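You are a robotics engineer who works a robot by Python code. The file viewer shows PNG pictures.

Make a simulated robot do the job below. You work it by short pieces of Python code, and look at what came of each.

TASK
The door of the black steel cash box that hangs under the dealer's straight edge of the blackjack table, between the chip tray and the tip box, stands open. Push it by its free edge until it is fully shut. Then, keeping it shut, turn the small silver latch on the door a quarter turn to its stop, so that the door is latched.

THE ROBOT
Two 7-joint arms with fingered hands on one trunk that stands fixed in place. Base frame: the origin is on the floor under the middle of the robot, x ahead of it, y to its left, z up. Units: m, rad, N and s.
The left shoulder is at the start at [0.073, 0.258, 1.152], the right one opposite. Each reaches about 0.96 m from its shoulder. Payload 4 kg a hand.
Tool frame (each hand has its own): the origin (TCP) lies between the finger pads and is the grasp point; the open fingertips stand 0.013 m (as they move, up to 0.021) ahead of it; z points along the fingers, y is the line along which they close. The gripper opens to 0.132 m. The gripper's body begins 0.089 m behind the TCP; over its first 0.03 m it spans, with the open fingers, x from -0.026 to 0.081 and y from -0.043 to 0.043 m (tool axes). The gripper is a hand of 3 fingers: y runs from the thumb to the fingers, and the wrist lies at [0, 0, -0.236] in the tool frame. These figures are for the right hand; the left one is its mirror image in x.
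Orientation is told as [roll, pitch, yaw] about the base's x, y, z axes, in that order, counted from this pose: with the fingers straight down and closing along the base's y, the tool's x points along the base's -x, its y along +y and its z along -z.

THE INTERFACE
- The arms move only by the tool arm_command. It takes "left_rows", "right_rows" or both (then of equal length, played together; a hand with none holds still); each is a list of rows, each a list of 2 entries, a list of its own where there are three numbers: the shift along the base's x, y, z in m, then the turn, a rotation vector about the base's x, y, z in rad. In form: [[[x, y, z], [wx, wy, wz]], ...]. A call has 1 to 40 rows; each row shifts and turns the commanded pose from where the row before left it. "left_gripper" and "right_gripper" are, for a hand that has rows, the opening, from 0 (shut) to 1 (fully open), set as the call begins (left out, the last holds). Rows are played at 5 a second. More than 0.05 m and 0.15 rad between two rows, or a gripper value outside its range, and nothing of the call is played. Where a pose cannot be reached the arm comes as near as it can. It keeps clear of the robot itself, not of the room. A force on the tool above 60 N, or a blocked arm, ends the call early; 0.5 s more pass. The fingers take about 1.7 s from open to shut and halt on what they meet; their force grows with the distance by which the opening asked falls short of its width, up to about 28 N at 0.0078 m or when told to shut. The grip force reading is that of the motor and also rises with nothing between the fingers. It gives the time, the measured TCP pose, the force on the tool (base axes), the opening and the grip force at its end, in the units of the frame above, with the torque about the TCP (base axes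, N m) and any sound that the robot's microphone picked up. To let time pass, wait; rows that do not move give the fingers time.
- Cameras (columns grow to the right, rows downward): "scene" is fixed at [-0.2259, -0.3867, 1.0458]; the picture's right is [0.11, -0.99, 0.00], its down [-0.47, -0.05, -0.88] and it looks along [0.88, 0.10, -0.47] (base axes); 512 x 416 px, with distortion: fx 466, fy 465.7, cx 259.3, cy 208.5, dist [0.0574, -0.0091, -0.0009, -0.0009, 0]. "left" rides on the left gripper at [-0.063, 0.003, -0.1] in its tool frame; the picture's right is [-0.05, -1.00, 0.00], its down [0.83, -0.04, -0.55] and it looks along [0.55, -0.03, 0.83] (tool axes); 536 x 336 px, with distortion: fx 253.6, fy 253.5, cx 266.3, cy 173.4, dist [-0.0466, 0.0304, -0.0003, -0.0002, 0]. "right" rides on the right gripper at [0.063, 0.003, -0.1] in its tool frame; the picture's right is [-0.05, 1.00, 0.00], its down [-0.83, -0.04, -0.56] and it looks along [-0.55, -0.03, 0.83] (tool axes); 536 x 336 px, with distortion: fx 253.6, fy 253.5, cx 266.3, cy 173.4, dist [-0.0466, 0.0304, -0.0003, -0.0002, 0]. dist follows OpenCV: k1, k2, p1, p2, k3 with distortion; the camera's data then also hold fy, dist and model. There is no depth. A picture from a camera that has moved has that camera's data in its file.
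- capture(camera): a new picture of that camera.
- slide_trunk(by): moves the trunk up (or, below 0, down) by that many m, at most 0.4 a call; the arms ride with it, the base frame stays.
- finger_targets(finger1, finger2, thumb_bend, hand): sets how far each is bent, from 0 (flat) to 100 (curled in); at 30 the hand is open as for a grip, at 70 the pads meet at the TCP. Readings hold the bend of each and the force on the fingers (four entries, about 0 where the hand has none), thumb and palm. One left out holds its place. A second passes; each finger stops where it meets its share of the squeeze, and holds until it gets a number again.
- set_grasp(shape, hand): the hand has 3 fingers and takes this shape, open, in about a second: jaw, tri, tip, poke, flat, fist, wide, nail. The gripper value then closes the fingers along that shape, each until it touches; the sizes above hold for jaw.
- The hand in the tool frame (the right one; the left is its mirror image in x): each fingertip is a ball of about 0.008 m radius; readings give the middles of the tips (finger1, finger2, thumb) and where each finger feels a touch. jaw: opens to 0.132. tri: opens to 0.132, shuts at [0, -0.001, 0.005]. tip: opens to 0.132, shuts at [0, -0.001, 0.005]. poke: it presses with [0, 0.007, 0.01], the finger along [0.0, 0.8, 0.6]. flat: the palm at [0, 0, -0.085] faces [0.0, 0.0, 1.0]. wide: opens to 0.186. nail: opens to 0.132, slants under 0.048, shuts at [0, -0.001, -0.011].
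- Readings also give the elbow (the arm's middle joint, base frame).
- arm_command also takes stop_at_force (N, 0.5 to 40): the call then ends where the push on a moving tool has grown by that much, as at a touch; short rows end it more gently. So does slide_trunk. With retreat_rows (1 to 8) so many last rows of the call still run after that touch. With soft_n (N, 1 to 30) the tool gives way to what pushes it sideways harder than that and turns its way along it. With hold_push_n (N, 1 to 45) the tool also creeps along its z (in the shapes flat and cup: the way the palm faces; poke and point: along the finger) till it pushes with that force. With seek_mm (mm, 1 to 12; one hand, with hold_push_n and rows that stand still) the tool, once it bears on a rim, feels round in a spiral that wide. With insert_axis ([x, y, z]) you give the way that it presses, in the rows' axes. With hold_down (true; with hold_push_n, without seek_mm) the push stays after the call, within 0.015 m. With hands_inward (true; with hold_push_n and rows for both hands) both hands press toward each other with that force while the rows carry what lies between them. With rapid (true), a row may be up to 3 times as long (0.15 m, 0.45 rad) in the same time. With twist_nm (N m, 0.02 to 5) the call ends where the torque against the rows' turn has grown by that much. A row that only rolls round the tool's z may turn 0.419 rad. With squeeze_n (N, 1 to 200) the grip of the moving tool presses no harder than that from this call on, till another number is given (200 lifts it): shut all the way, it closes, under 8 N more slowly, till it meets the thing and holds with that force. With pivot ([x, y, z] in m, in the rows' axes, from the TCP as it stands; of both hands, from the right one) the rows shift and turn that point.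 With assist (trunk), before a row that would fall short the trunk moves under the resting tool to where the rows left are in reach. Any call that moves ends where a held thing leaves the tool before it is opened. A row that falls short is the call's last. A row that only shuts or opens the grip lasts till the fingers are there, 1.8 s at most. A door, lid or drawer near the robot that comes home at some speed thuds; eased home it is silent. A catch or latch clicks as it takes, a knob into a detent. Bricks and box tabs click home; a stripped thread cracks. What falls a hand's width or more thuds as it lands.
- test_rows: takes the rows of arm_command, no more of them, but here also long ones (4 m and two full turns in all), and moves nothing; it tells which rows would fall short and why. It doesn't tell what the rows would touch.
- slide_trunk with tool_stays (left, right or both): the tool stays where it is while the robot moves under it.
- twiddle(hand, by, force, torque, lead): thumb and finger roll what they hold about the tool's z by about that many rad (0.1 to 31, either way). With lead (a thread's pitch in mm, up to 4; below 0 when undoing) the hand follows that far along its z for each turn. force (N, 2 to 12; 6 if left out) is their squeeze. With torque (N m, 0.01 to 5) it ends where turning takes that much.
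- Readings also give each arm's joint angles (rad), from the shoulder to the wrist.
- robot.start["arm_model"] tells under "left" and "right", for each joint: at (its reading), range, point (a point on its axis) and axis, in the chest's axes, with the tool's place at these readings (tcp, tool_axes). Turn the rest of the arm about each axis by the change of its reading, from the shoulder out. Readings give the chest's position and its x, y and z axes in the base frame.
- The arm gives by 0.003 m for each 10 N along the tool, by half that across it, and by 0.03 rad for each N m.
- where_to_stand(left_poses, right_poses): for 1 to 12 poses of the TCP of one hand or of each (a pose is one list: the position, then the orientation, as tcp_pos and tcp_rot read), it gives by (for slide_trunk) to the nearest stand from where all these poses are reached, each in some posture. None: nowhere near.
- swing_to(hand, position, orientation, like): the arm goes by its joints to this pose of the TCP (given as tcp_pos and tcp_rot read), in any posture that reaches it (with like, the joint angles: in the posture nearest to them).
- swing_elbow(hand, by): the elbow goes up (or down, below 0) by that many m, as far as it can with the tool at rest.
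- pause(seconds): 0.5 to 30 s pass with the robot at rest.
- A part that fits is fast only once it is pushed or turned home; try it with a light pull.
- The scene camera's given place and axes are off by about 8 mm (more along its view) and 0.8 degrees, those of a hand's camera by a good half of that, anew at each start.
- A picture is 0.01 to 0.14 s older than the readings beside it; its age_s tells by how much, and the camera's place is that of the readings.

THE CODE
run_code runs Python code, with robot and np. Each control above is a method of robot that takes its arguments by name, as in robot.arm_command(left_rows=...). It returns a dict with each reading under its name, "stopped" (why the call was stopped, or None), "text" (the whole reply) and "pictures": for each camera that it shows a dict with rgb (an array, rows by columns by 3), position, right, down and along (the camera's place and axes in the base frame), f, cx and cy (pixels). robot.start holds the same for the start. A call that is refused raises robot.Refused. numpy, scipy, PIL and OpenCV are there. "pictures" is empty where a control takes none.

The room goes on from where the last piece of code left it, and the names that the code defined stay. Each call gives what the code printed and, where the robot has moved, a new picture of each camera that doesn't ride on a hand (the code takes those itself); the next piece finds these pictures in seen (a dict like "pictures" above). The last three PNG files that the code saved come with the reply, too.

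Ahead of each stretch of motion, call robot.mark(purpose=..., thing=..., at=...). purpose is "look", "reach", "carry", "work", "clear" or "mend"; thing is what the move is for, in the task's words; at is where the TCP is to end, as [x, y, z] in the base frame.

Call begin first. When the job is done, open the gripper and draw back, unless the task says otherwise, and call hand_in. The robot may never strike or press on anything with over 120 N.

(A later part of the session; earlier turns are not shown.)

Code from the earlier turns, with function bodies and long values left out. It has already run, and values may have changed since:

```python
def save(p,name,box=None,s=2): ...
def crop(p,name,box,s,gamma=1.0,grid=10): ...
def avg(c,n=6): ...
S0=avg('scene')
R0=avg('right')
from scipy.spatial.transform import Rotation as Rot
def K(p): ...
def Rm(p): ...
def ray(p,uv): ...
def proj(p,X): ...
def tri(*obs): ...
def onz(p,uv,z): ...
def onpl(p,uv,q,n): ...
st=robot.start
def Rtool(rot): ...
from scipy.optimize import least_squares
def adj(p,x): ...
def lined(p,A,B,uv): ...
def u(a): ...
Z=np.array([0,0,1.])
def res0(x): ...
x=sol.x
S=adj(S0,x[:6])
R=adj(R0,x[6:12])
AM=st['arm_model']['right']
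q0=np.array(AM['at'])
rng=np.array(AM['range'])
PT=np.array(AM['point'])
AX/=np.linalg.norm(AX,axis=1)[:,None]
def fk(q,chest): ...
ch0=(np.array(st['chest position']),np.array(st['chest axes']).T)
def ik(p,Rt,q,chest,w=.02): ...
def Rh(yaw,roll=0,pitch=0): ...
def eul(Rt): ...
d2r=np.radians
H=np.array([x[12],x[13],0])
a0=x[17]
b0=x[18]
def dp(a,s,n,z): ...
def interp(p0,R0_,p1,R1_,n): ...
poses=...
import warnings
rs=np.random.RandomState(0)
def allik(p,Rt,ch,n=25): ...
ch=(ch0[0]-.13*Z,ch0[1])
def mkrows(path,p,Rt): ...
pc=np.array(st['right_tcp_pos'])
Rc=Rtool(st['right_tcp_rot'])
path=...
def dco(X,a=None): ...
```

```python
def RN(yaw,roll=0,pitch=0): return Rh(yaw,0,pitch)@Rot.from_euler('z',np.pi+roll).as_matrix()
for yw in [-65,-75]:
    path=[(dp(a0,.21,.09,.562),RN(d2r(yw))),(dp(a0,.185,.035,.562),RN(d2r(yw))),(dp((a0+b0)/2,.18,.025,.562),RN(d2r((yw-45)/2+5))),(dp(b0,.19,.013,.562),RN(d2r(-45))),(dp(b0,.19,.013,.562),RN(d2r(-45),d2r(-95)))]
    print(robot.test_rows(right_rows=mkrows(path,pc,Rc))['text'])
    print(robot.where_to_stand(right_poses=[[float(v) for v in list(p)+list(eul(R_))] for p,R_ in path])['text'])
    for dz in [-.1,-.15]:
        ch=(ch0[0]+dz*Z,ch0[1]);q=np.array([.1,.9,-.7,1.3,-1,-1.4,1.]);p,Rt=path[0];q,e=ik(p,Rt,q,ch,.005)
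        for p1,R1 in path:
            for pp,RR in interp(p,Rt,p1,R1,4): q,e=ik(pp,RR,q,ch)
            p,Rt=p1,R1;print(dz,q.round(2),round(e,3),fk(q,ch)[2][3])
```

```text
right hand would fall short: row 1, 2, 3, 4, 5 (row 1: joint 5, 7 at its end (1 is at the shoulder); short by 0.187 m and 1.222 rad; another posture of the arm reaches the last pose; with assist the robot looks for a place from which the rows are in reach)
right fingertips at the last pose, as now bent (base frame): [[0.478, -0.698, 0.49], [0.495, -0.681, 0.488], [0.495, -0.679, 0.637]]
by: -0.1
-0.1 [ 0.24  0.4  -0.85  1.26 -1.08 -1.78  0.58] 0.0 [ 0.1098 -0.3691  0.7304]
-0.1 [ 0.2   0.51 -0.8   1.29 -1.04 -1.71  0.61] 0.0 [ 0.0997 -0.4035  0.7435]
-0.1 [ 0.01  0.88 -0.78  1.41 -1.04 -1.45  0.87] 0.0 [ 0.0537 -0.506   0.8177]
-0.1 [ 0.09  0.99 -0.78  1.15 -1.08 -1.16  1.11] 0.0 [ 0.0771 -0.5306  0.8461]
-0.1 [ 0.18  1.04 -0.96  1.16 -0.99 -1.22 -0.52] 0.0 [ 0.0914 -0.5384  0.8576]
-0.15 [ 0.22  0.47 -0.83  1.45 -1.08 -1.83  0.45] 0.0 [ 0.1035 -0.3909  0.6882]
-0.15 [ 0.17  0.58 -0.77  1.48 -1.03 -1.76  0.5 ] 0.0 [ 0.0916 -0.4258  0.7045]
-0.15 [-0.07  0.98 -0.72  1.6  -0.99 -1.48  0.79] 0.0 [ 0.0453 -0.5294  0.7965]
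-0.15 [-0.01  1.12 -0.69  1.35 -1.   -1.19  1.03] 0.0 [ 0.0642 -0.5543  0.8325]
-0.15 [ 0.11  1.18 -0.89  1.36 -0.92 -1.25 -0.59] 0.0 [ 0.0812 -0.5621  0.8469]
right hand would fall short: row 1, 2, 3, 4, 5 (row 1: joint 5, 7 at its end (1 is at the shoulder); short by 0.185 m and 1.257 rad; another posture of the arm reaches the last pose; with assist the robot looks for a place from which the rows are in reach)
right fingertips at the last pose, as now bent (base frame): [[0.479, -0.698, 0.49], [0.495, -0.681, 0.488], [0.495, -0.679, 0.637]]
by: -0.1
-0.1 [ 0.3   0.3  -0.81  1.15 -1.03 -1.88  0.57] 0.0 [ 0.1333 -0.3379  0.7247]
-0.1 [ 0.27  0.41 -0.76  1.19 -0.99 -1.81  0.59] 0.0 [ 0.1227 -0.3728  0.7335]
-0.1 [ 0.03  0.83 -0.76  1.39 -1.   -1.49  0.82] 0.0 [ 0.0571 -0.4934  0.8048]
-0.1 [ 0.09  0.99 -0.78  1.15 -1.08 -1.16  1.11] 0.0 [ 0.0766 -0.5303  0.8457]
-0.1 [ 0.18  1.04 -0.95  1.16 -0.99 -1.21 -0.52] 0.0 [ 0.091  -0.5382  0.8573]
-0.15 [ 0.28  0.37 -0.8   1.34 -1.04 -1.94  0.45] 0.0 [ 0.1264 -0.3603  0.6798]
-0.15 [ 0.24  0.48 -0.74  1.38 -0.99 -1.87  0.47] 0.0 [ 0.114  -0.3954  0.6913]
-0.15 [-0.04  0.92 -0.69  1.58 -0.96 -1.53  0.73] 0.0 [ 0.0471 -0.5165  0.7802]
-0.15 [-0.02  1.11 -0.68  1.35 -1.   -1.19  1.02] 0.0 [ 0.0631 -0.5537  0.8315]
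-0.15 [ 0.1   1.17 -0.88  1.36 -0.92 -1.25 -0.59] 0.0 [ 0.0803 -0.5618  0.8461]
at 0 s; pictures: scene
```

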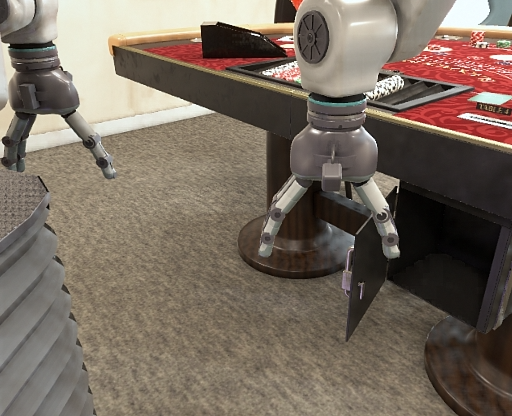

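```python
def handpts(p,Rt,op=.132):
    w=op/2+.008
    L=[[0,w,.005],[0,-w,.005],[0,.06,-.045],[0,-.06,-.045],[.08,0,-.1],[0,.045,-.12],[0,-.045,-.12],[0,0,-.236]]
    return p+np.array(L)@Rt.T
def doordist(X,a):
    c=dco(X,a);d=np.array([max(0,c[0]-.22,-c[0]),max(0,c[1]-.03,-c[1]-.02),max(0,c[2]-.675,.45-c[2])]);return np.linalg.norm(d)
def tabledist(X): return (X-H)@u(b0-np.pi/2)-.02
ch=(ch0[0]-.1*Z,ch0[1])
for (s_,n_,yw) in [(.22,.12,-62),(.22,.09,-65)]:
  pT,RT=dp(a0,s_,n_,.562),RN(d2r(yw))
  qT,e=ik(pT,RT,np.array([.2,.5,-.85,1.3,-1.08,-1.75,.6]),ch,.01);print(pT,qT,e)
  for t in np.linspace(0,1,11):
    p,Rt,J=fk(q0+(qT-q0)*t,ch);hp=handpts(p,Rt)
    print(round(t,1),p,Rt[:,2].round(2),'elb',J[3].round(2),'door',round(min(doordist(X,a0) for X in hp),3),'table',round(min(tabledist(X) for X in hp),3))
```

```text
[ 0.484  -0.3553  0.562 ] [ 0.25    0.3751 -0.895   1.2547 -1.1058 -1.7869  0.5669] 8.131712086858877e-06
0.0 [ 0.2664 -0.4089  0.6547] [ 0. -0. -1.] elb [ 0.13 -0.56  1.21] door 0.158 table 0.291
0.1 [ 0.3392 -0.3649  0.6376] [ 0.23  0.23 -0.95] elb [ 0.12 -0.58  1.15] door 0.093 table 0.27
0.2 [ 0.4123 -0.3378  0.6376] [ 0.48  0.36 -0.8 ] elb [ 0.1  -0.59  1.1 ] door 0.04 table 0.237
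0.3 [ 0.4782 -0.3301  0.6467] [ 0.7   0.38 -0.6 ] elb [ 0.1  -0.6   1.04] door 0.037 table 0.195
0.4 [ 0.5307 -0.3398  0.6561] [ 0.87  0.3  -0.4 ] elb [ 0.09 -0.59  0.98] door 0.026 table 0.151
0.5 [ 0.5657 -0.3608  0.6591] [ 0.97  0.13 -0.21] elb [ 0.09 -0.57  0.92] door 0.02 table 0.114
0.6 [ 0.5813 -0.3844  0.6516] [ 0.99 -0.09 -0.07] elb [ 0.09 -0.55  0.87] door 0.025 table 0.092
0.7 [ 0.578  -0.4019  0.6336] [ 0.94 -0.34  0.01] elb [ 0.09 -0.51  0.82] door 0.019 table 0.094
0.8 [ 0.5583 -0.4055  0.6086] [ 0.83 -0.56  0.03] elb [ 0.1  -0.47  0.78] door 0.005 table 0.121
0.9 [ 0.5256 -0.3905  0.5824] [ 0.66 -0.75  0.02] elb [ 0.11 -0.41  0.75] door 0.007 table 0.164
1.0 [ 0.484  -0.3553  0.562 ] [ 0.47 -0.88 -0.  ] elb [ 0.11 -0.36  0.73] door 0.049 table 0.201
[ 0.4712 -0.3824  0.562 ] [ 0.2228  0.4081 -0.8611  1.2791 -1.0811 -1.8027  0.5782] 5.259158554284538e-06
0.0 [ 0.2664 -0.4089  0.6547] [ 0. -0. -1.] elb [ 0.13 -0.56  1.21] door 0.158 table 0.291
0.1 [ 0.3392 -0.3641  0.6385] [ 0.23  0.23 -0.95] elb [ 0.12 -0.58  1.15] door 0.093 table 0.271
0.2 [ 0.4126 -0.3367  0.6399] [ 0.48  0.36 -0.8 ] elb [ 0.11 -0.59  1.1 ] door 0.041 table 0.238
0.3 [ 0.479  -0.3298  0.6506] [ 0.7   0.39 -0.6 ] elb [ 0.1  -0.6   1.04] door 0.037 table 0.195
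0.4 [ 0.5317 -0.3416  0.6619] [ 0.87  0.3  -0.39] elb [ 0.09 -0.59  0.98] door 0.027 table 0.149
0.5 [ 0.5663 -0.3659  0.6663] [ 0.97  0.12 -0.2 ] elb [ 0.09 -0.58  0.93] door 0.016 table 0.11
0.6 [ 0.5808 -0.3941  0.6595] [ 0.99 -0.11 -0.07] elb [ 0.09 -0.55  0.87] door 0.017 table 0.086
0.7 [ 0.5755 -0.4167  0.6412] [ 0.93 -0.36  0.01] elb [ 0.09 -0.52  0.83] door 0.004 table 0.086
0.8 [ 0.5528 -0.4254  0.6147] [ 0.81 -0.59  0.04] elb [ 0.09 -0.47  0.79] door 0.0 table 0.113
0.9 [ 0.5164 -0.4147  0.5858] [ 0.63 -0.78  0.03] elb [ 0.1  -0.42  0.75] door 0.0 table 0.151
1.0 [ 0.4712 -0.3824  0.562 ] [ 0.42 -0.91 -0.  ] elb [ 0.11 -0.37  0.73] door 0.043 table 0.188
at 0 s; pictures: none, as the robot has not moved
```

```python
LH=np.array(st['left_tcp_pos'])
for pT,yw,qg in [(np.array([.46,-.31,.67]),-52,[.2,.4,-.85,1.3,-1.08,-1.7,.6]),(np.array([.45,-.30,.68]),-50,[.1,.5,-.9,1.5,-1.,-1.8,.5])]:
  RT=RN(d2r(yw))
  qT,e=ik(pT,RT,np.array(qg),ch0,.01);print(pT,qT,e)
  for t in np.linspace(0,1,11):
    p,Rt,J=fk(q0+(qT-q0)*t,ch0);hp=handpts(p,Rt)
    print(round(t,1),p,Rt[:,2].round(2),'elb',J[3].round(2),'door',round(min(doordist(X,a0) for X in hp),3),'table',round(min(tabledist(X) for X in hp),3),'ymax',hp[:,1].max().round(3))
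```

```text
[ 0.46 -0.31  0.67] [ 0.1663  0.4177 -0.9537  1.3839 -1.213  -1.747   0.5427] 7.2777557725394584e-06
0.0 [ 0.2664 -0.4089  0.7547] [ 0. -0. -1.] elb [ 0.13 -0.56  1.31] door 0.175 table 0.291 ymax -0.335
0.1 [ 0.3289 -0.3619  0.735 ] [ 0.22  0.23 -0.95] elb [ 0.12 -0.58  1.25] door 0.11 table 0.279 ymax -0.289
0.2 [ 0.392  -0.329   0.7309] [ 0.44  0.37 -0.82] elb [ 0.11 -0.59  1.2 ] door 0.065 table 0.257 ymax -0.259
0.3 [ 0.4496 -0.3129  0.7356] [ 0.65  0.42 -0.63] elb [ 0.1  -0.6   1.14] door 0.068 table 0.226 ymax -0.245
0.4 [ 0.4966 -0.3124  0.7419] [ 0.82  0.36 -0.44] elb [ 0.09 -0.59  1.08] door 0.085 table 0.192 ymax -0.245
0.5 [ 0.5291 -0.3227  0.744 ] [ 0.94  0.22 -0.26] elb [ 0.08 -0.58  1.03] door 0.086 table 0.163 ymax -0.254
0.6 [ 0.5451 -0.3373  0.7385] [ 0.99  0.02 -0.12] elb [ 0.08 -0.55  0.98] door 0.077 table 0.146 ymax -0.268
0.7 [ 0.5442 -0.3488  0.7251] [ 0.98 -0.2  -0.03] elb [ 0.08 -0.52  0.93] door 0.061 table 0.147 ymax -0.281
0.8 [ 0.528  -0.3507  0.706 ] [ 0.9  -0.43  0.01] elb [ 0.08 -0.47  0.89] door 0.043 table 0.171 ymax -0.249
0.9 [ 0.4988 -0.3384  0.6858] [ 0.78 -0.63  0.02] elb [ 0.08 -0.43  0.85] door 0.04 table 0.216 ymax -0.19
1.0 [ 0.46 -0.31  0.67] [ 0.62 -0.79 -0.  ] elb [ 0.08 -0.37  0.83] door 0.087 table 0.263 ymax -0.124
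[ 0.45 -0.3   0.68] [ 0.1759  0.4633 -1.0254  1.4485 -1.1902 -1.7859  0.5323] 9.613248955590932e-06
0.0 [ 0.2664 -0.4089  0.7547] [ 0. -0. -1.] elb [ 0.13 -0.56  1.31] door 0.175 table 0.291 ymax -0.335
0.1 [ 0.3253 -0.3605  0.7351] [ 0.21  0.23 -0.95] elb [ 0.12 -0.58  1.26] door 0.114 table 0.282 ymax -0.287
0.2 [ 0.3854 -0.326   0.731 ] [ 0.43  0.38 -0.82] elb [ 0.11 -0.59  1.2 ] door 0.071 table 0.264 ymax -0.256
0.3 [ 0.4406 -0.3083  0.7357] [ 0.64  0.43 -0.64] elb [ 0.1  -0.6   1.14] door 0.07 table 0.236 ymax -0.24
0.4 [ 0.4858 -0.3058  0.7421] [ 0.81  0.37 -0.44] elb [ 0.09 -0.59  1.09] door 0.087 table 0.205 ymax -0.239
0.5 [ 0.5171 -0.3143  0.7446] [ 0.93  0.24 -0.27] elb [ 0.08 -0.58  1.03] door 0.088 table 0.177 ymax -0.246
0.6 [ 0.5326 -0.3271  0.7401] [ 0.99  0.04 -0.13] elb [ 0.08 -0.55  0.98] door 0.081 table 0.162 ymax -0.258
0.7 [ 0.5318 -0.3373  0.7281] [ 0.98 -0.18 -0.04] elb [ 0.08 -0.52  0.94] door 0.067 table 0.163 ymax -0.269
0.8 [ 0.5161 -0.3386  0.7112] [ 0.91 -0.41  0.01] elb [ 0.08 -0.48  0.89] door 0.051 table 0.186 ymax -0.243
0.9 [ 0.4879 -0.3269  0.6934] [ 0.8  -0.6   0.01] elb [ 0.08 -0.44  0.86] door 0.049 table 0.23 ymax -0.184
1.0 [ 0.45 -0.3   0.68] [ 0.64 -0.77 -0.  ] elb [ 0.09 -0.39  0.83] door 0.099 table 0.28 ymax -0.119
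at 0 s; pictures: none, as the robot has not moved
```

```python
pT=np.array([.455,-.305,.68]);RT=RN(d2r(-52))
qT,e=ik(pT,RT,np.array([.1,.5,-.9,1.5,-1.,-1.8,.5]),ch0,.01)
eT=eul(RT);print(eT,np.abs(Rtool(eT)-RT).max(),qT)
fl=lambda v:[float(a) for a in v]
def show(r):
    print({k:r[k] for k in ['stopped','time_s','right_tcp_pos','right_tcp_rot','right_wrist_force','right_moment','right_opening','right_grasp_force','right_finger forces','right_fingertips','right_joint angles','right_elbow','chest position'] if k in r})
robot.mark(purpose='reach',thing='free edge of the cash box door',at=[.455,-.305,.57])
r=robot.swing_to(hand='right',position=fl(pT),orientation=fl(eT),like=fl(qT));print(r['text'])
R1=avg('right',3);save(R1,'r.png')
```

```text
[-0.9076 -1.5708  0.    ] 2.220446049250313e-16 [ 0.1889  0.4475 -1.011   1.4286 -1.1748 -1.7972  0.5287]
time_s: 5.0
left_tcp_pos: [0.4147, -0.0068, 0.776]
left_tcp_rot: [0.001, 0.003, -0.001]
left_wrist_force: [-0.7, 0.5, -0.1]
left_moment: [0.01, 0.0, 0.01]
left_opening: 0.1319
left_grasp_force: 0.1
left_shape: jaw
left_bend: [30.0, 30.0, 30.0]
left_finger forces: [0.1, 0.0, 0.0, 0.0, 0.1, 0.0]
left_fingertips: [[-0.0129, 0.0745, 0.005], [0.0122, 0.074, 0.0052], [-0.0005, -0.0746, 0.0043]]
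left_joint angles: [0.761, 0.265, -1.134, 2.087, 0.698, -2.012, 2.962]
left_elbow: [0.2644, 0.32, 0.8802]
right_tcp_pos: [0.454, -0.3064, 0.6811]
right_tcp_rot: [-2.002, -1.569, 1.098]
right_wrist_force: [0.6, -0.5, -0.6]
right_moment: [-0.01, -0.01, 0.01]
right_opening: 0.1318
right_grasp_force: 0.0
right_shape: jaw
right_bend: [30.0, 30.0, 30.0]
right_finger forces: [0.0, 0.0, 0.0, 0.1, 0.1, 0.0]
right_fingertips: [[0.0119, 0.0731, 0.0054], [-0.0122, 0.074, 0.0044], [0.0002, -0.0749, 0.0031]]
right_joint angles: [0.169, 0.438, -0.983, 1.431, -1.203, -1.778, 0.52]
right_elbow: [0.0848, -0.3778, 0.8337]
trunk travel left (down, up): [-0.189, 0.273]
chest position: [0.0365, -0.0009, 1.1591]
chest axes: [[0.9814, 0.0001, -0.1919], [0.0, 1.0, 0.0006], [0.1919, -0.0006, 0.9814]]
at 5 s; pictures: scene, r.png
```

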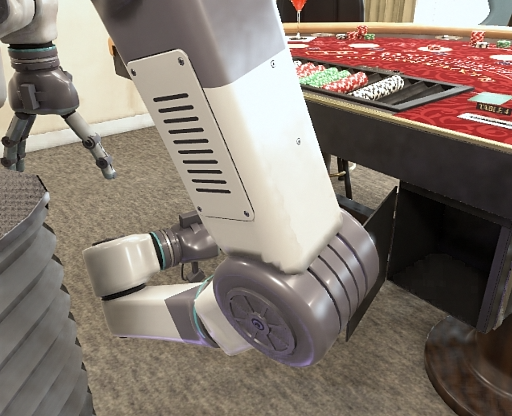

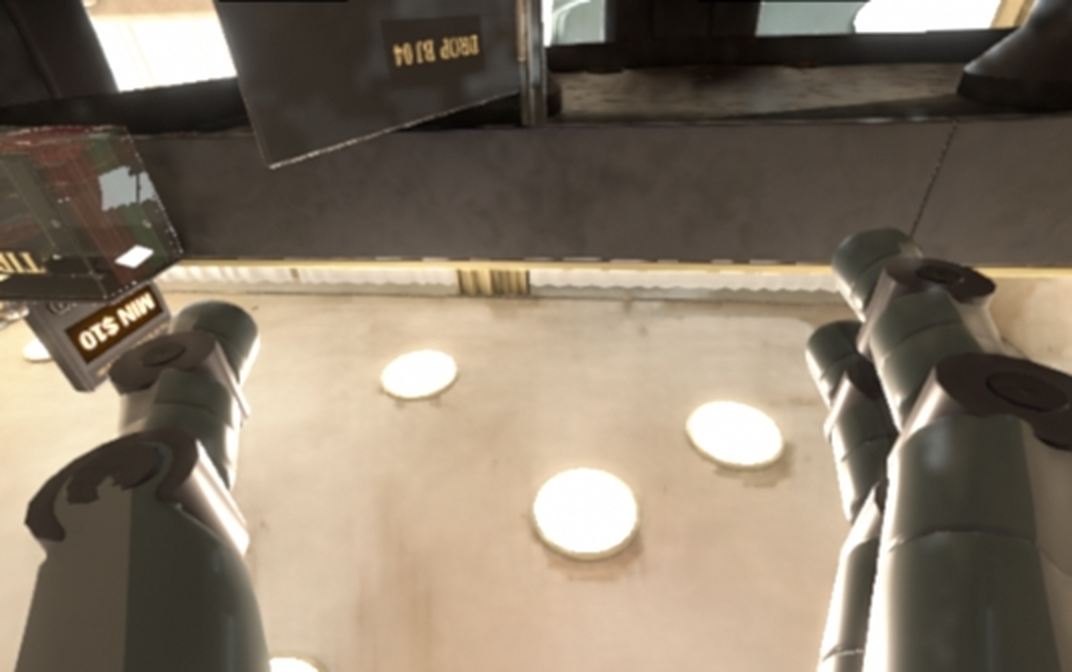

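```python
r=robot.slide_trunk(by=-0.115);show(r)
R2=avg('right',4);S2=avg('scene',3)
crop(R2,'r.png',(0,0,536,336),2,.7,grid=20)
```

```text
{'stopped': None, 'time_s': 6.9, 'right_tcp_pos': [0.4544, -0.3047, 0.5669], 'right_tcp_rot': [-2.419, -1.57, 1.511], 'right_wrist_force': [-0.7, 0.4, -0.6], 'right_moment': [-0.06, -0.02, 0.02], 'right_opening': 0.1318, 'right_grasp_force': 0.1, 'right_finger forces': [0.1, 0.0, 0.1, 0.0, 0.0, 0.0], 'right_fingertips': [[0.0119, 0.0731, 0.0054], [-0.0122, 0.074, 0.0044], [0.0002, -0.0749, 0.0031]], 'right_joint angles': [0.038, 0.346, -0.689, 1.618, -1.504, -1.644, 0.435], 'right_elbow': [0.043, -0.354, 0.6925], 'chest position': [0.0995, -0.0011, 1.0239]}
at 7 s; pictures: scene, r.png
```

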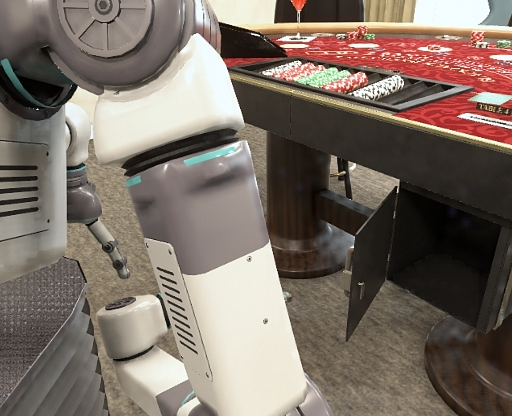

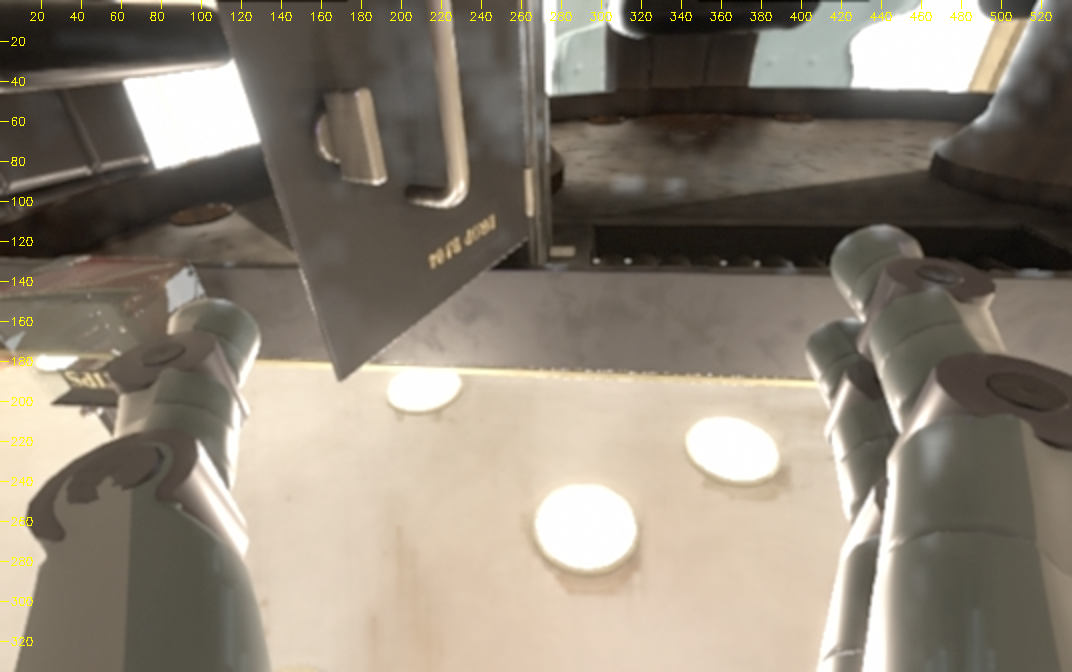

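```python
crop(R2,'r.png',(110,0,290,200),6,.7)
crop(R1,'r1.png',(60,0,290,140),5,.7)
crop(S2,'s.png',(335,170,420,350),6,.6)
for k,p in [('R1',R1),('R2',R2)]:
    Q=adj(p,x[6:12]);print(k,proj(Q,[dp(a0,x[16],0,x[15]),dp(a0,0,0,x[15]),dp(a0,.187,.027,.58),dp(a0,.187,.027,.545)]))
```

```text
R1 [[ 125.1073   95.0744]
 [ 254.0735   51.6619]
 [ 143.7474  -56.0295]
 [ 119.8406 -146.6782]]
R2 [[163.0128 201.4416]
 [259.2759 124.3223]
 [182.918  109.5045]
 [173.546   69.1271]]
at 7 s; pictures: r.png, r1.png, s.png
```

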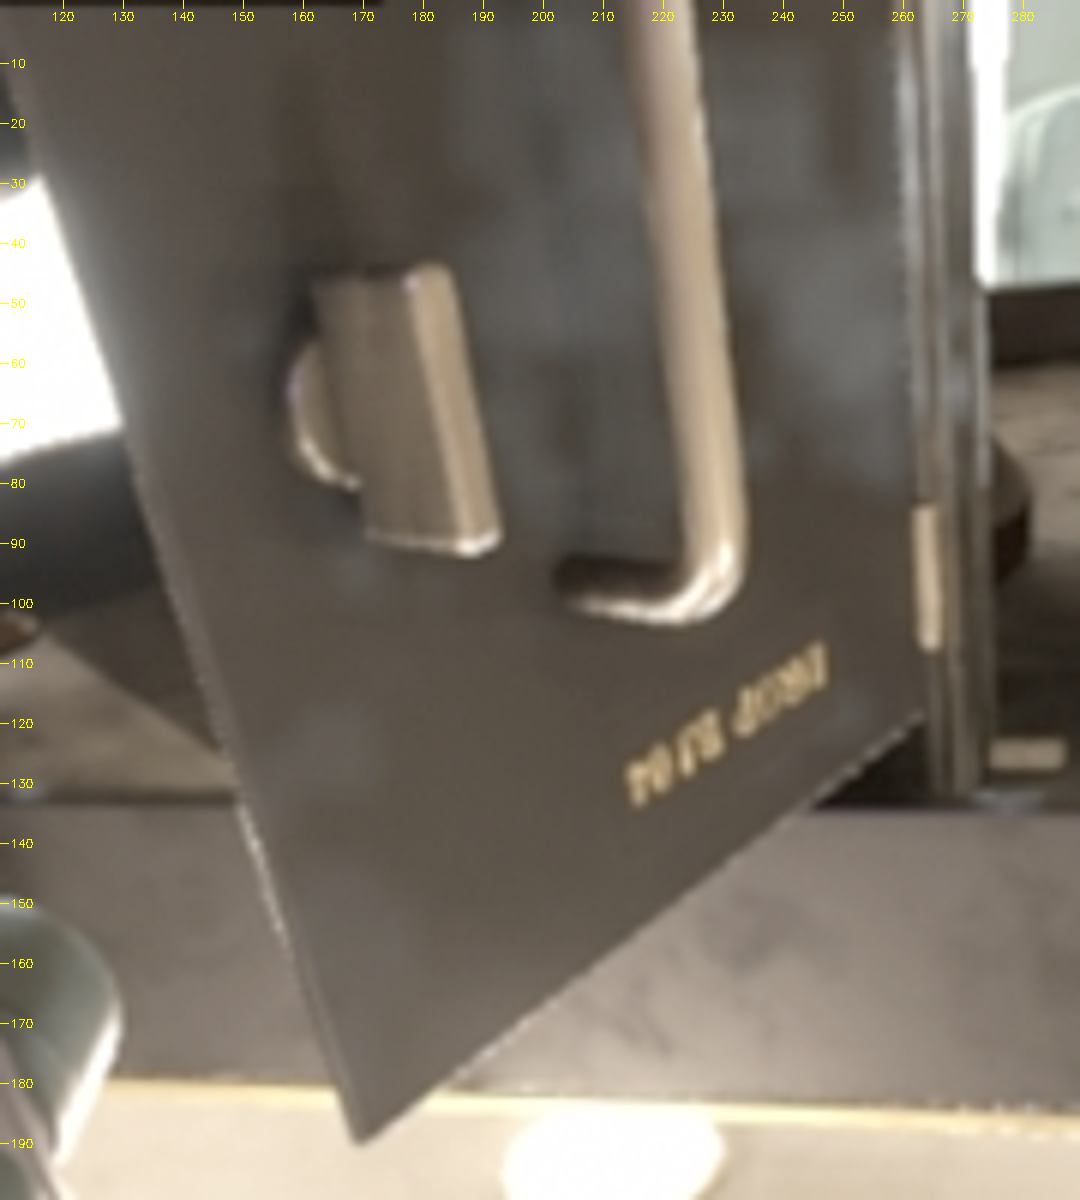

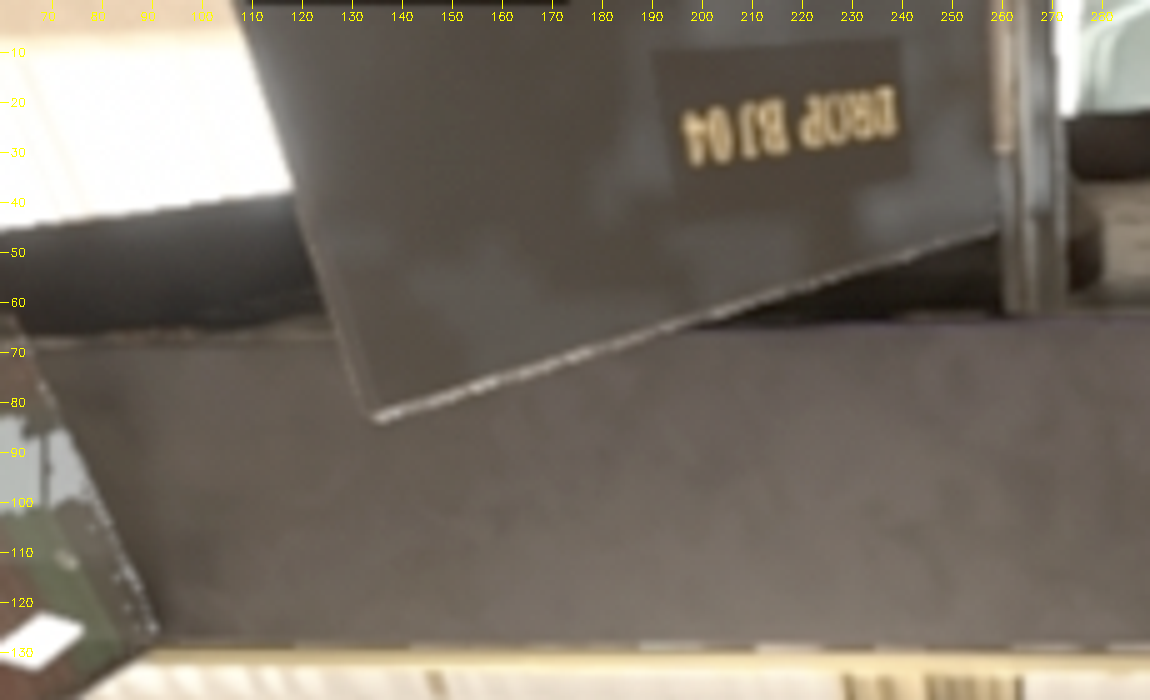

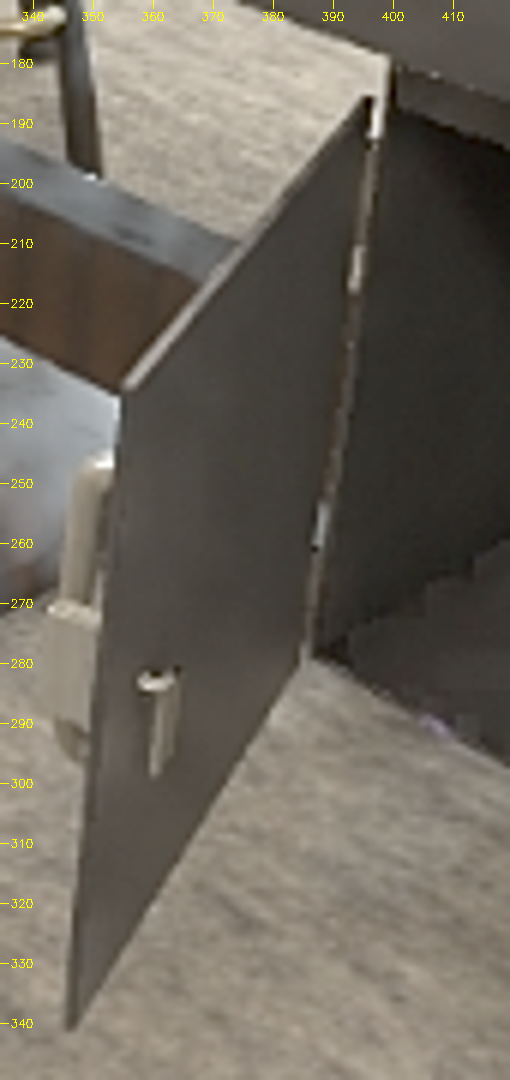

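```python
def res1(x):
    r=list(res0(x))
    S=adj(S0,x[:6]);R=adj(R0,x[6:12]);A=adj(R1,x[6:12]);B=adj(R2,x[6:12])
    hx,hy,zb,zt,W,a,b,Wb,ao,za,ze=x[12:23];ls,lz,ln,lh,hs,hn,hz=x[23:30]
    H=np.array([hx,hy,0]);D=lambda s,n,z:H+s*u(a)+n*u(a-np.pi/2)+z*Z
    for p,X,uv,s in [(A,D(W,0,zt),(134.3,83.8),.8),(B,D(W,0,zt),(169.5,190),.8),(A,D(0,0,zt),(260,45),1.2),(B,D(0,0,zt),(264,118.5),1.2),
        (B,D(ls,ln,lz+lh),(189.5,90.5),1),(B,D(ls,ln,lz-lh),(180.7,44.5),1),(S,D(ls,ln,lz+lh),(342.7,270.8),.8),(S,D(ls,ln,lz-lh),(341.3,287.5),.8),(R,D(ls,ln,lz+lh),(244.7,222.5),.8),(R,D(ls,ln,lz-lh),(246.5,205.7),.8),
        (B,D(hs,0.002,hz),(205,96.5),2)]:
        r+=list((proj(p,X)-uv)/s)
    for p,uv in [(B,(219.5,2)),(B,(228.2,80)),(S,(347.5,260)),(R,(240.3,235))]: r.append(lined(p,D(hs,hn,0),D(hs,hn,1),uv)/.8)
    for p,uv in [(B,(218,98.3)),(R,(233,252)),(S,(352,247.7))]: r.append(lined(p,D(hs,0,hz),D(hs,1,hz),uv)/1)
    for p,uv in [(B,(116.5,29)),(B,(130,71)),(A,(106,0)),(A,(118.5,37))]: r.append(lined(p,D(W,-.001,0),D(W,-.001,1),uv)/1)
    n=u(b-np.pi/2); Ap=H+ao*n
    for p,uv in [(B,(112,133)),(B,(288,135)),(B,(400,136.5)),(A,(70,68)),(A,(285,64)),(A,(480,61))]: r.append(lined(p,Ap+za*Z,Ap+za*Z+u(b),uv)/1.5)
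    for p,uv in [(B,(130,180)),(B,(288,186)),(B,(400,190)),(A,(100,129.5)),(A,(285,129.5)),(A,(510,134))]: r.append(lined(p,Ap+ze*Z,Ap+ze*Z+u(b),uv)/1.5)
    return np.array(r)
sol=least_squares(res1,np.r_[x[:23],.187,.55,.027,.018,.15,.03,.6],loss='soft_l1');x1=sol.x
cov=np.linalg.inv(sol.jac.T@sol.jac)
print(x1);print(np.sqrt(np.diag(cov)));print(sol.fun.round(1));print(np.degrees(x1[17:19]))
A=adj(R1,x1[6:12]);B=adj(R2,x1[6:12]);S=adj(S0,x1[:6])
H=np.array([x1[12],x1[13],0]);a0=x1[17];b0=x1[18]
print('tipbox',dco(onpl(A,(91,126),H+x1[20]*u(b0-np.pi/2),u(b0-np.pi/2)),b0),dco(onpl(A,(63,63),H+x1[20]*u(b0-np.pi/2),u(b0-np.pi/2)),b0))
print('rose',[dco(onpl(B,uv,dp(a0,0,.003,0),u(a0-np.pi/2))) for uv in [(158,66),(167,80),(162,56)]])
print('wing',[dco(onpl(B,uv,dp(a0,0,x1[25],0),u(a0-np.pi/2))) for uv in [(181.5,67),(188.7,67)]],[dco(onpl(B,uv,dp(a0,x1[23]+.003,0,0),u(a0))) for uv in [(162,47),(170.5,89)]])
```

```text
[-0.0005 -0.008   0.0038  0.011  -0.0051  0.0073 -0.0016 -0.0026  0.0048
 -0.0013  0.0039 -0.0039  0.6445 -0.5613  0.4417  0.667   0.2231  2.7007
  3.9318  0.2207  0.0202  0.6901  0.7942  0.1906  0.5475  0.0281  0.0189
  0.1424  0.0373  0.5884]
[0.0032 0.0035 0.0032 0.0048 0.0042 0.0034 0.0014 0.0014 0.0012 0.0034
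 0.0041 0.0032 0.002  0.0025 0.0029 0.0014 0.0023 0.007  0.0092 0.0032
 0.003  0.0018 0.0021 0.0025 0.0015 0.0008 0.0005 0.0025 0.001  0.0017]
[-0.1 -1.6  0.4  1.2 -0.6  0.8 -0.5 -0.9  1.  -0.3  0.8 -0.8  0.3  0.2
 -0.2  0.   0.3  0.  -0.8 -0.7 -0.8 -1.   0.2 -0.   0.  -0.2 -0.8 -0.2
 -0.   0.6  0.7 -0.1 -0.2 -0.3 -1.  -0.3  1.1  0.1  1.6 -0.6 -1.1  0.6
  0.4 -0.2 -0.8 -0.9 -1.1 -0.2 -0.5  0.3  1.3  0.3  0.2  0.5  0.4  0.1
 -0.5 -0.1  1.7 -0.1  0.  -0.  -0.7  0.5  0.1 -0.2  0.1 -0.   0.1 -0.1
  0.6 -0.  -0.3 -0.3  0.4 -0.2 -0.  -0.6  0.3 -0.3  0.8  0.3 -0.5 -0.1
 -0.1 -0.   0.3  0.1  0.3  0.2  0.4  0.8 -0.2 -0.4 -0.5 -0.5 -0.3 -0.3
  0.6 -0.3]
[154.7387 225.2759]
tipbox [0.3201 0.0202 0.7882] [0.3181 0.0202 0.6798]
rose [array([0.1973, 0.003 , 0.545 ]), array([0.1912, 0.003 , 0.5585]), array([0.1901, 0.003 , 0.538 ])]
wing [array([0.1949, 0.0281, 0.5453]), array([0.1863, 0.0281, 0.547 ])] [array([0.1936, 0.0095, 0.5302]), array([0.1936, 0.0074, 0.5658])]
at 7 s; pictures: none, as the robot has not moved
```

```python
LZ=x1[24]
def cur(r): return np.array(r['right_tcp_pos']),Rtool(r['right_tcp_rot'])
def pose_thumb(a,s,n,lean,th,z=None):
    Rt=RN(a+np.pi/2+lean); return dp(a,s,n,LZ if z is None else z)-Rt@th,Rt
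th=np.array([0,-.026,.010])
p,Rt=cur(r)
p1,R1t=pose_thumb(a0,.212,.035,d2r(52),th)
def ease(p0,R0_,p1,R1_,n):
    rv=Rot.from_matrix(R1_@R0_.T).as_rotvec();ts=[(1-np.cos(np.pi*k/n))/2*.6+.4*k/n for k in range(1,n+1)]
    return [(p0+(p1-p0)*t,Rot.from_rotvec(rv*t).as_matrix()@R0_) for t in ts]
full=[(p1,R1t)]+[pose_thumb(a0+(b0-a0)*t,.212,.008,d2r(52-48*t),th) for t in np.linspace(0,1,6)]+[(dp(b0,.1906,.02,LZ),RN(b0+np.pi/2)),(dp(b0,.1906,.02,LZ),RN(b0+np.pi/2,d2r(-100)))]
t=robot.test_rows(right_rows=mkrows(full,p,Rt))['text'];print(p1,t)
if 'fall short' not in t or 'not' in t.split('\n')[0]:
    robot.mark(purpose='reach',thing='free edge of the cash box door',at=fl(p1))
    r=robot.arm_command(right_rows=mkrows(ease(p,Rt,p1,R1t,9),p,Rt),right_gripper=.034/.132);show(r)
    R3=avg('right',4);crop(R3,'r.png',(0,0,536,336),2,.7,grid=20)
```

```text
[ 0.4865 -0.4185  0.5475] every row is in reach
right fingertips at the last pose, as now bent (base frame): [[0.483, -0.704, 0.475], [0.5, -0.687, 0.471], [0.509, -0.677, 0.619]]
{'stopped': None, 'time_s': 9.2, 'right_tcp_pos': [0.4867, -0.4165, 0.5458], 'right_tcp_rot': [-1.456, -1.567, 0.352], 'right_wrist_force': [0.6, 0.6, 0.0], 'right_moment': [0.01, -0.02, 0.01], 'right_opening': 0.0332, 'right_grasp_force': 0.1, 'right_finger forces': [0.0, 0.1, 0.1, 0.1, 0.1, 0.1], 'right_fingertips': [[0.012, 0.0232, 0.005], [-0.0119, 0.0229, 0.0043], [0.0002, -0.0253, 0.0022]], 'right_joint angles': [0.112, 0.367, -0.508, 1.497, -1.36, -1.604, 0.485], 'right_elbow': [0.0733, -0.368, 0.6886], 'chest position': [0.0989, -0.001, 1.0247]}
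at 9 s; pictures: scene, r.png
```

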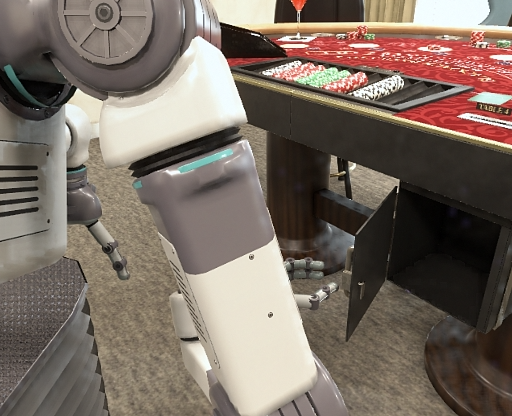

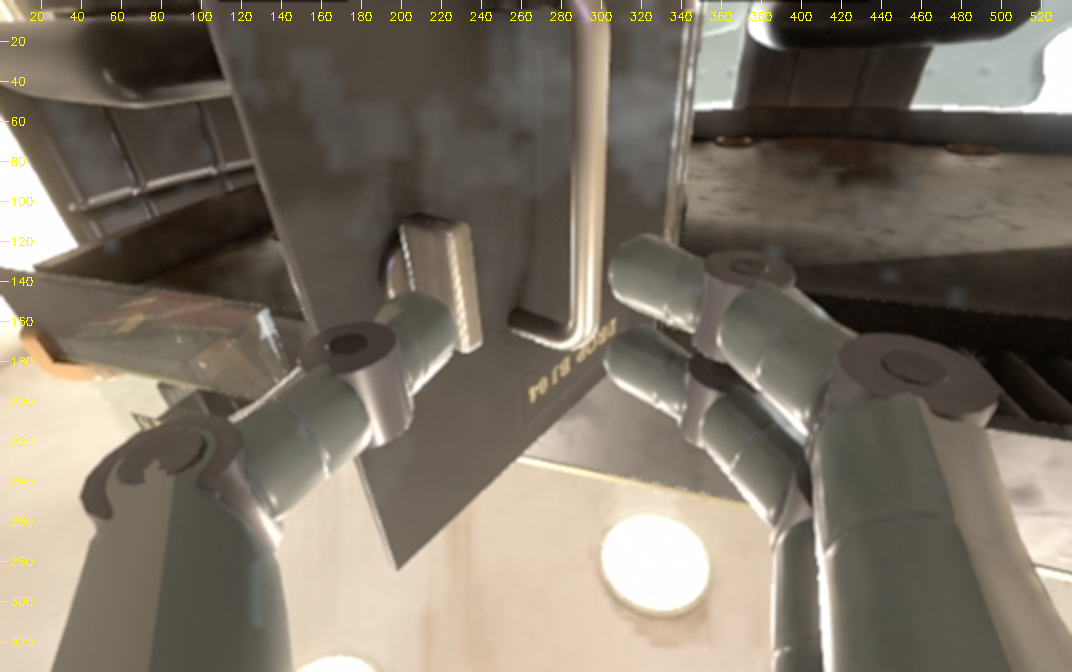

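```python
C=adj(R3,x1[6:12]);p,Rt=cur(r)
def tool(uv,xx): return (onpl(C,uv,p+xx*Rt[:,0],Rt[:,0])-p)@Rt
print('f1 distal',tool((374,132),.0215),'mid',tool((457,181),.0225),'tip',tool((322,135),.012))
print('thumb distal',tool((173,171),.0105),'mid',tool((88,224),.012),'tip',tool((211,162),0))
print('discs',tool((352,132),.0215),tool((397,137),.0215),tool((419,177),.0225),tool((499,190),.0225))
print('tips',proj(C,p+np.array(r['right_fingertips'])@Rt.T))
W=x1[16];ls,lz,ln,lh,hs,hn,hz=x1[23:30]
print(proj(C,[dp(a0,W,0,x1[15]),dp(a0,ls,ln,lz+lh),dp(a0,ls,ln,lz-lh),dp(a0,hs,0,hz),dp(a0,hs,hn,lz)]))
crop(R3,'r.png',(140,90,350,300),5,.7)
```

```text
f1 distal [ 0.0215  0.0403 -0.0105] mid [ 0.0225  0.0498 -0.043 ] tip [0.012  0.0256 0.0084]
thumb distal [ 0.0105 -0.035  -0.0142] mid [ 0.012  -0.0506 -0.0431] tip [ 0.     -0.0263  0.009 ]
discs [ 0.0215  0.0325 -0.0098] [ 0.0215  0.0467 -0.0152] [ 0.0225  0.0413 -0.0407] [ 0.0225  0.0571 -0.0472]
tips [[317.9976 138.6434]
 [314.3688 184.0107]
 [210.4101 169.3167]]
[[196.3066 282.1447]
 [235.2979 170.2252]
 [227.2824 109.3118]
 [254.031  155.6359]
 [292.6469 117.7234]]
at 9 s; pictures: r.png
```

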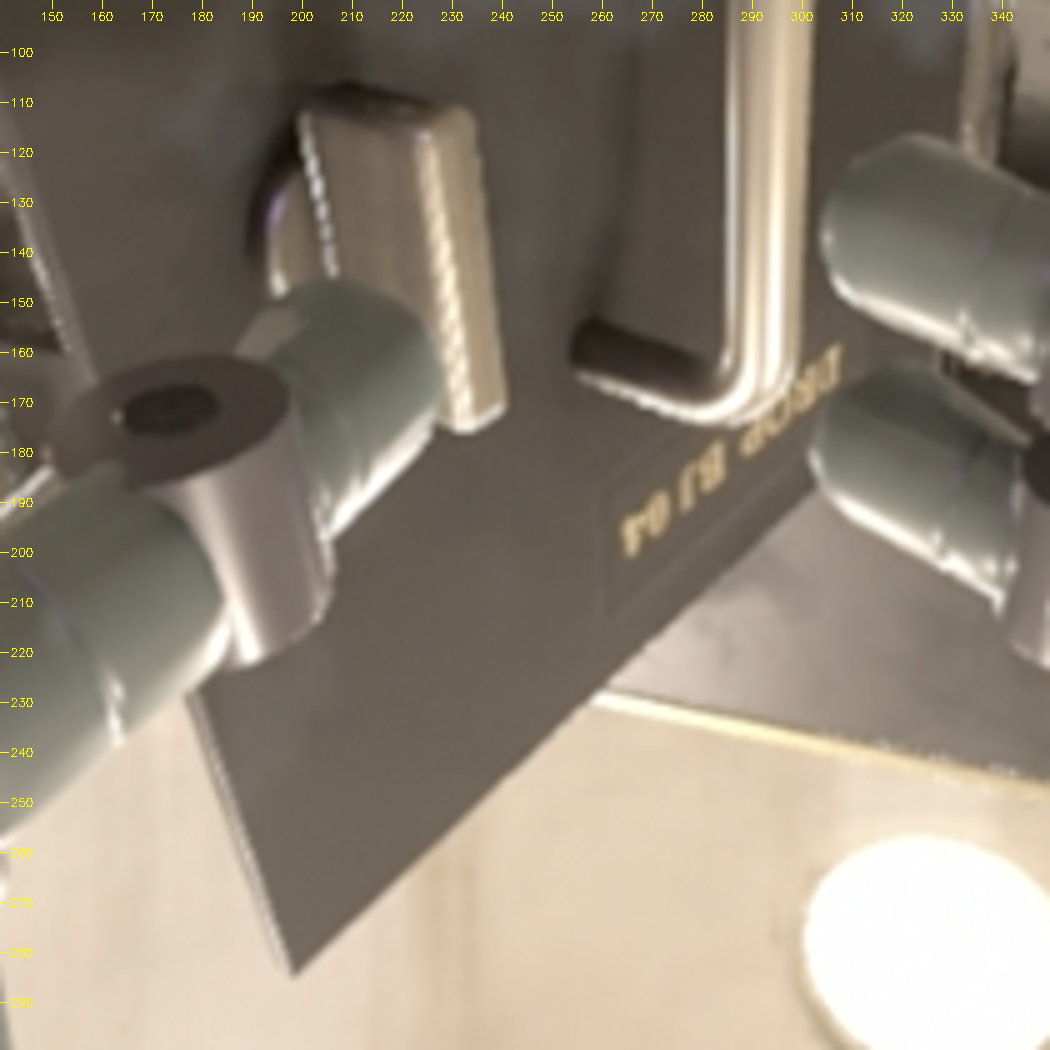

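```python
def res2(x):
    r_=list(res1(x));C=adj(R3,x[6:12])
    hx,hy,zb,zt,W,a,b,Wb,ao,za,ze=x[12:23];ls,lz,ln,lh,hs,hn,hz=x[23:30]
    H=np.array([hx,hy,0]);D=lambda s,n,z:H+s*u(a)+n*u(a-np.pi/2)+z*Z
    for X,uv,s in [(D(W,0,zt),(198.3,284.7),1.2),(D(ls,ln,lz+lh),(236,173.5),1.5),(D(ls,ln,lz-lh),(228.5,113),1.5),(D(hs,0.002,hz),(258,160),3)]: r_+=list((proj(C,X)-uv)/s)
    for uv in [(294,95),(295,20)]: r_.append(lined(C,D(hs,hn,0),D(hs,hn,1),uv)/1.5)
    for uv in [(142,118),(177,229),(112,50)]: r_.append(lined(C,D(W,-.001,0),D(W,-.001,1),uv)/1.5)
    return np.array(r_)
sol=least_squares(res2,x1,loss='soft_l1');x2=sol.x;print(x2,sol.fun[-13:].round(1))
H=np.array([x2[12],x2[13],0]);a0=x2[17];b0=x2[18];W=x2[16];ls,lz,ln,lh,hs,hn,hz=x2[23:30];LZ=lz
th=np.array([0,-.0253,.0022]);sT=W-.011
p,Rt=cur(r);print('thumb',dco(p+Rt@th),'sT',sT)
aS=b0-d2r(7)
path=[pose_thumb(a0,sT,n,d2r(52),th) for n in [.034,.026,.018,.012,.008]]
N=22
for k in range(1,N+1):
    t=k/N;t=.5*t+.5*(1-np.cos(np.pi*t))/2
    path.append(pose_thumb(a0+(aS-a0)*t,sT,.008,d2r(52-21*t),th))
rows=mkrows(path,p,Rt);t=robot.test_rows(right_rows=rows)['text'];print(t)
if t.startswith('every'):
    robot.mark(purpose='work',thing='cash box door, pushed shut by its free edge',at=fl(path[-1][0]))
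    r=robot.arm_command(right_rows=rows);show(r);cmd=path[-1];print(cmd[0])
    R4=avg('right',4);crop(R4,'r.png',(0,0,536,336),2,.7,grid=20)
```

```text
[ 0.0004 -0.0066  0.0058  0.0133 -0.0071  0.0069 -0.0021 -0.0034  0.0056
 -0.0054  0.0078 -0.0048  0.6444 -0.5595  0.4435  0.6676  0.2224  2.7017
  3.9287  0.2202  0.0202  0.6909  0.7947  0.1902  0.5486  0.028   0.0188
  0.1421  0.0369  0.5893] [-1.3 -0.7  0.  -0.5 -0.2 -0.5 -0.5 -0.7 -0.1  0.1 -1.1  0.1  2.5]
thumb [0.2174 0.041  0.5459] sT 0.21137006771007844
every row is in reach
right fingertips at the last pose, as now bent (base frame): [[0.493, -0.641, 0.536], [0.493, -0.642, 0.56], [0.474, -0.686, 0.548]]
{'stopped': None, 'time_s': 15.2, 'right_tcp_pos': [0.4787, -0.6615, 0.5467], 'right_tcp_rot': [0.925, -1.567, -1.293], 'right_wrist_force': [0.0, 0.5, 0.0], 'right_moment': [0.0, -0.01, -0.03], 'right_opening': 0.0335, 'right_grasp_force': 0.0, 'right_finger forces': [0.0, 0.0, 0.1, 0.0, 0.0, 0.0], 'right_fingertips': [[0.0115, 0.0258, 0.0053], [-0.0119, 0.0248, 0.0058], [-0.0002, -0.0259, 0.0035]], 'right_joint angles': [-0.246, 1.162, -0.377, 1.295, -1.592, -1.073, 1.499], 'right_elbow': [0.0711, -0.5655, 0.8751], 'chest position': [0.0994, -0.0027, 1.0235]}
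[ 0.4801 -0.6592  0.5486]
at 15 s; pictures: scene, r.png
```

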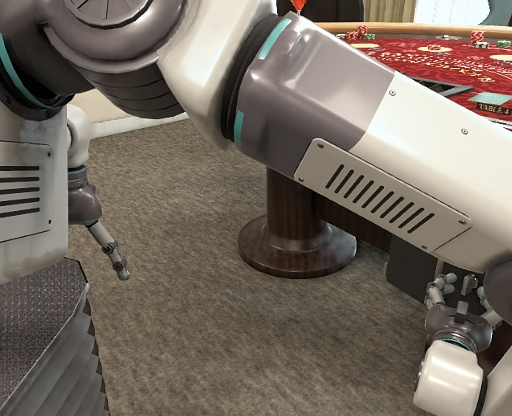

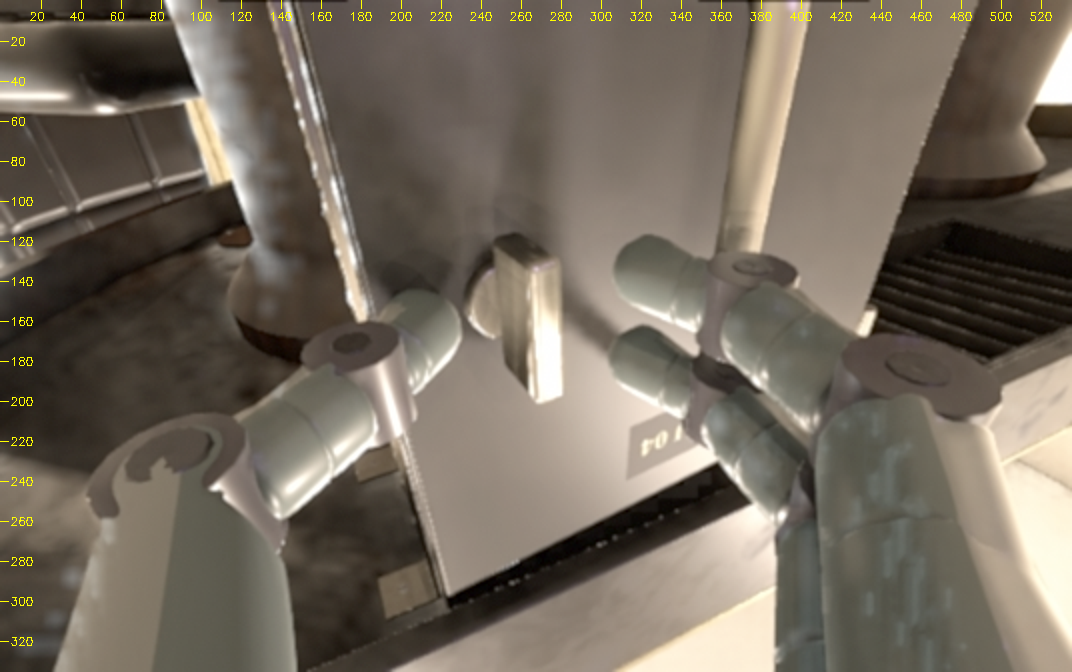

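```python
crop(R4,'r.png',(160,100,340,330),5,.8)
crop(seen['scene'],'s.png',(370,230,512,370),6,.6)
D4=adj(R4,x2[6:12]);p,Rt=cur(r)
for dg in [7,5,3,0]:
    a=b0-d2r(dg);print(dg,proj(D4,[dp(a,W,0,x2[15]),dp(a,ls,ln,lz+lh),dp(a,ls,ln,lz-lh),dp(a,hs,hn,lz-.025)]).round(1).tolist())
print('thumb',dco(p+Rt@np.array(r['right_fingertips'][2]),aS))
```

```text
7 [[225.6, 307.9], [281.8, 210.2], [280.4, 138.0], [384.6, 103.1]]
5 [[221.6, 299.2], [272.8, 203.2], [269.6, 132.8], [373.3, 100.7]]
3 [[218.2, 290.8], [264.8, 196.5], [260.1, 127.8], [362.8, 98.4]]
0 [[214.1, 278.8], [254.4, 187.0], [248.2, 120.9], [348.5, 95.0]]
thumb [0.2138 0.0057 0.5468]
at 15 s; pictures: r.png, s.png
```

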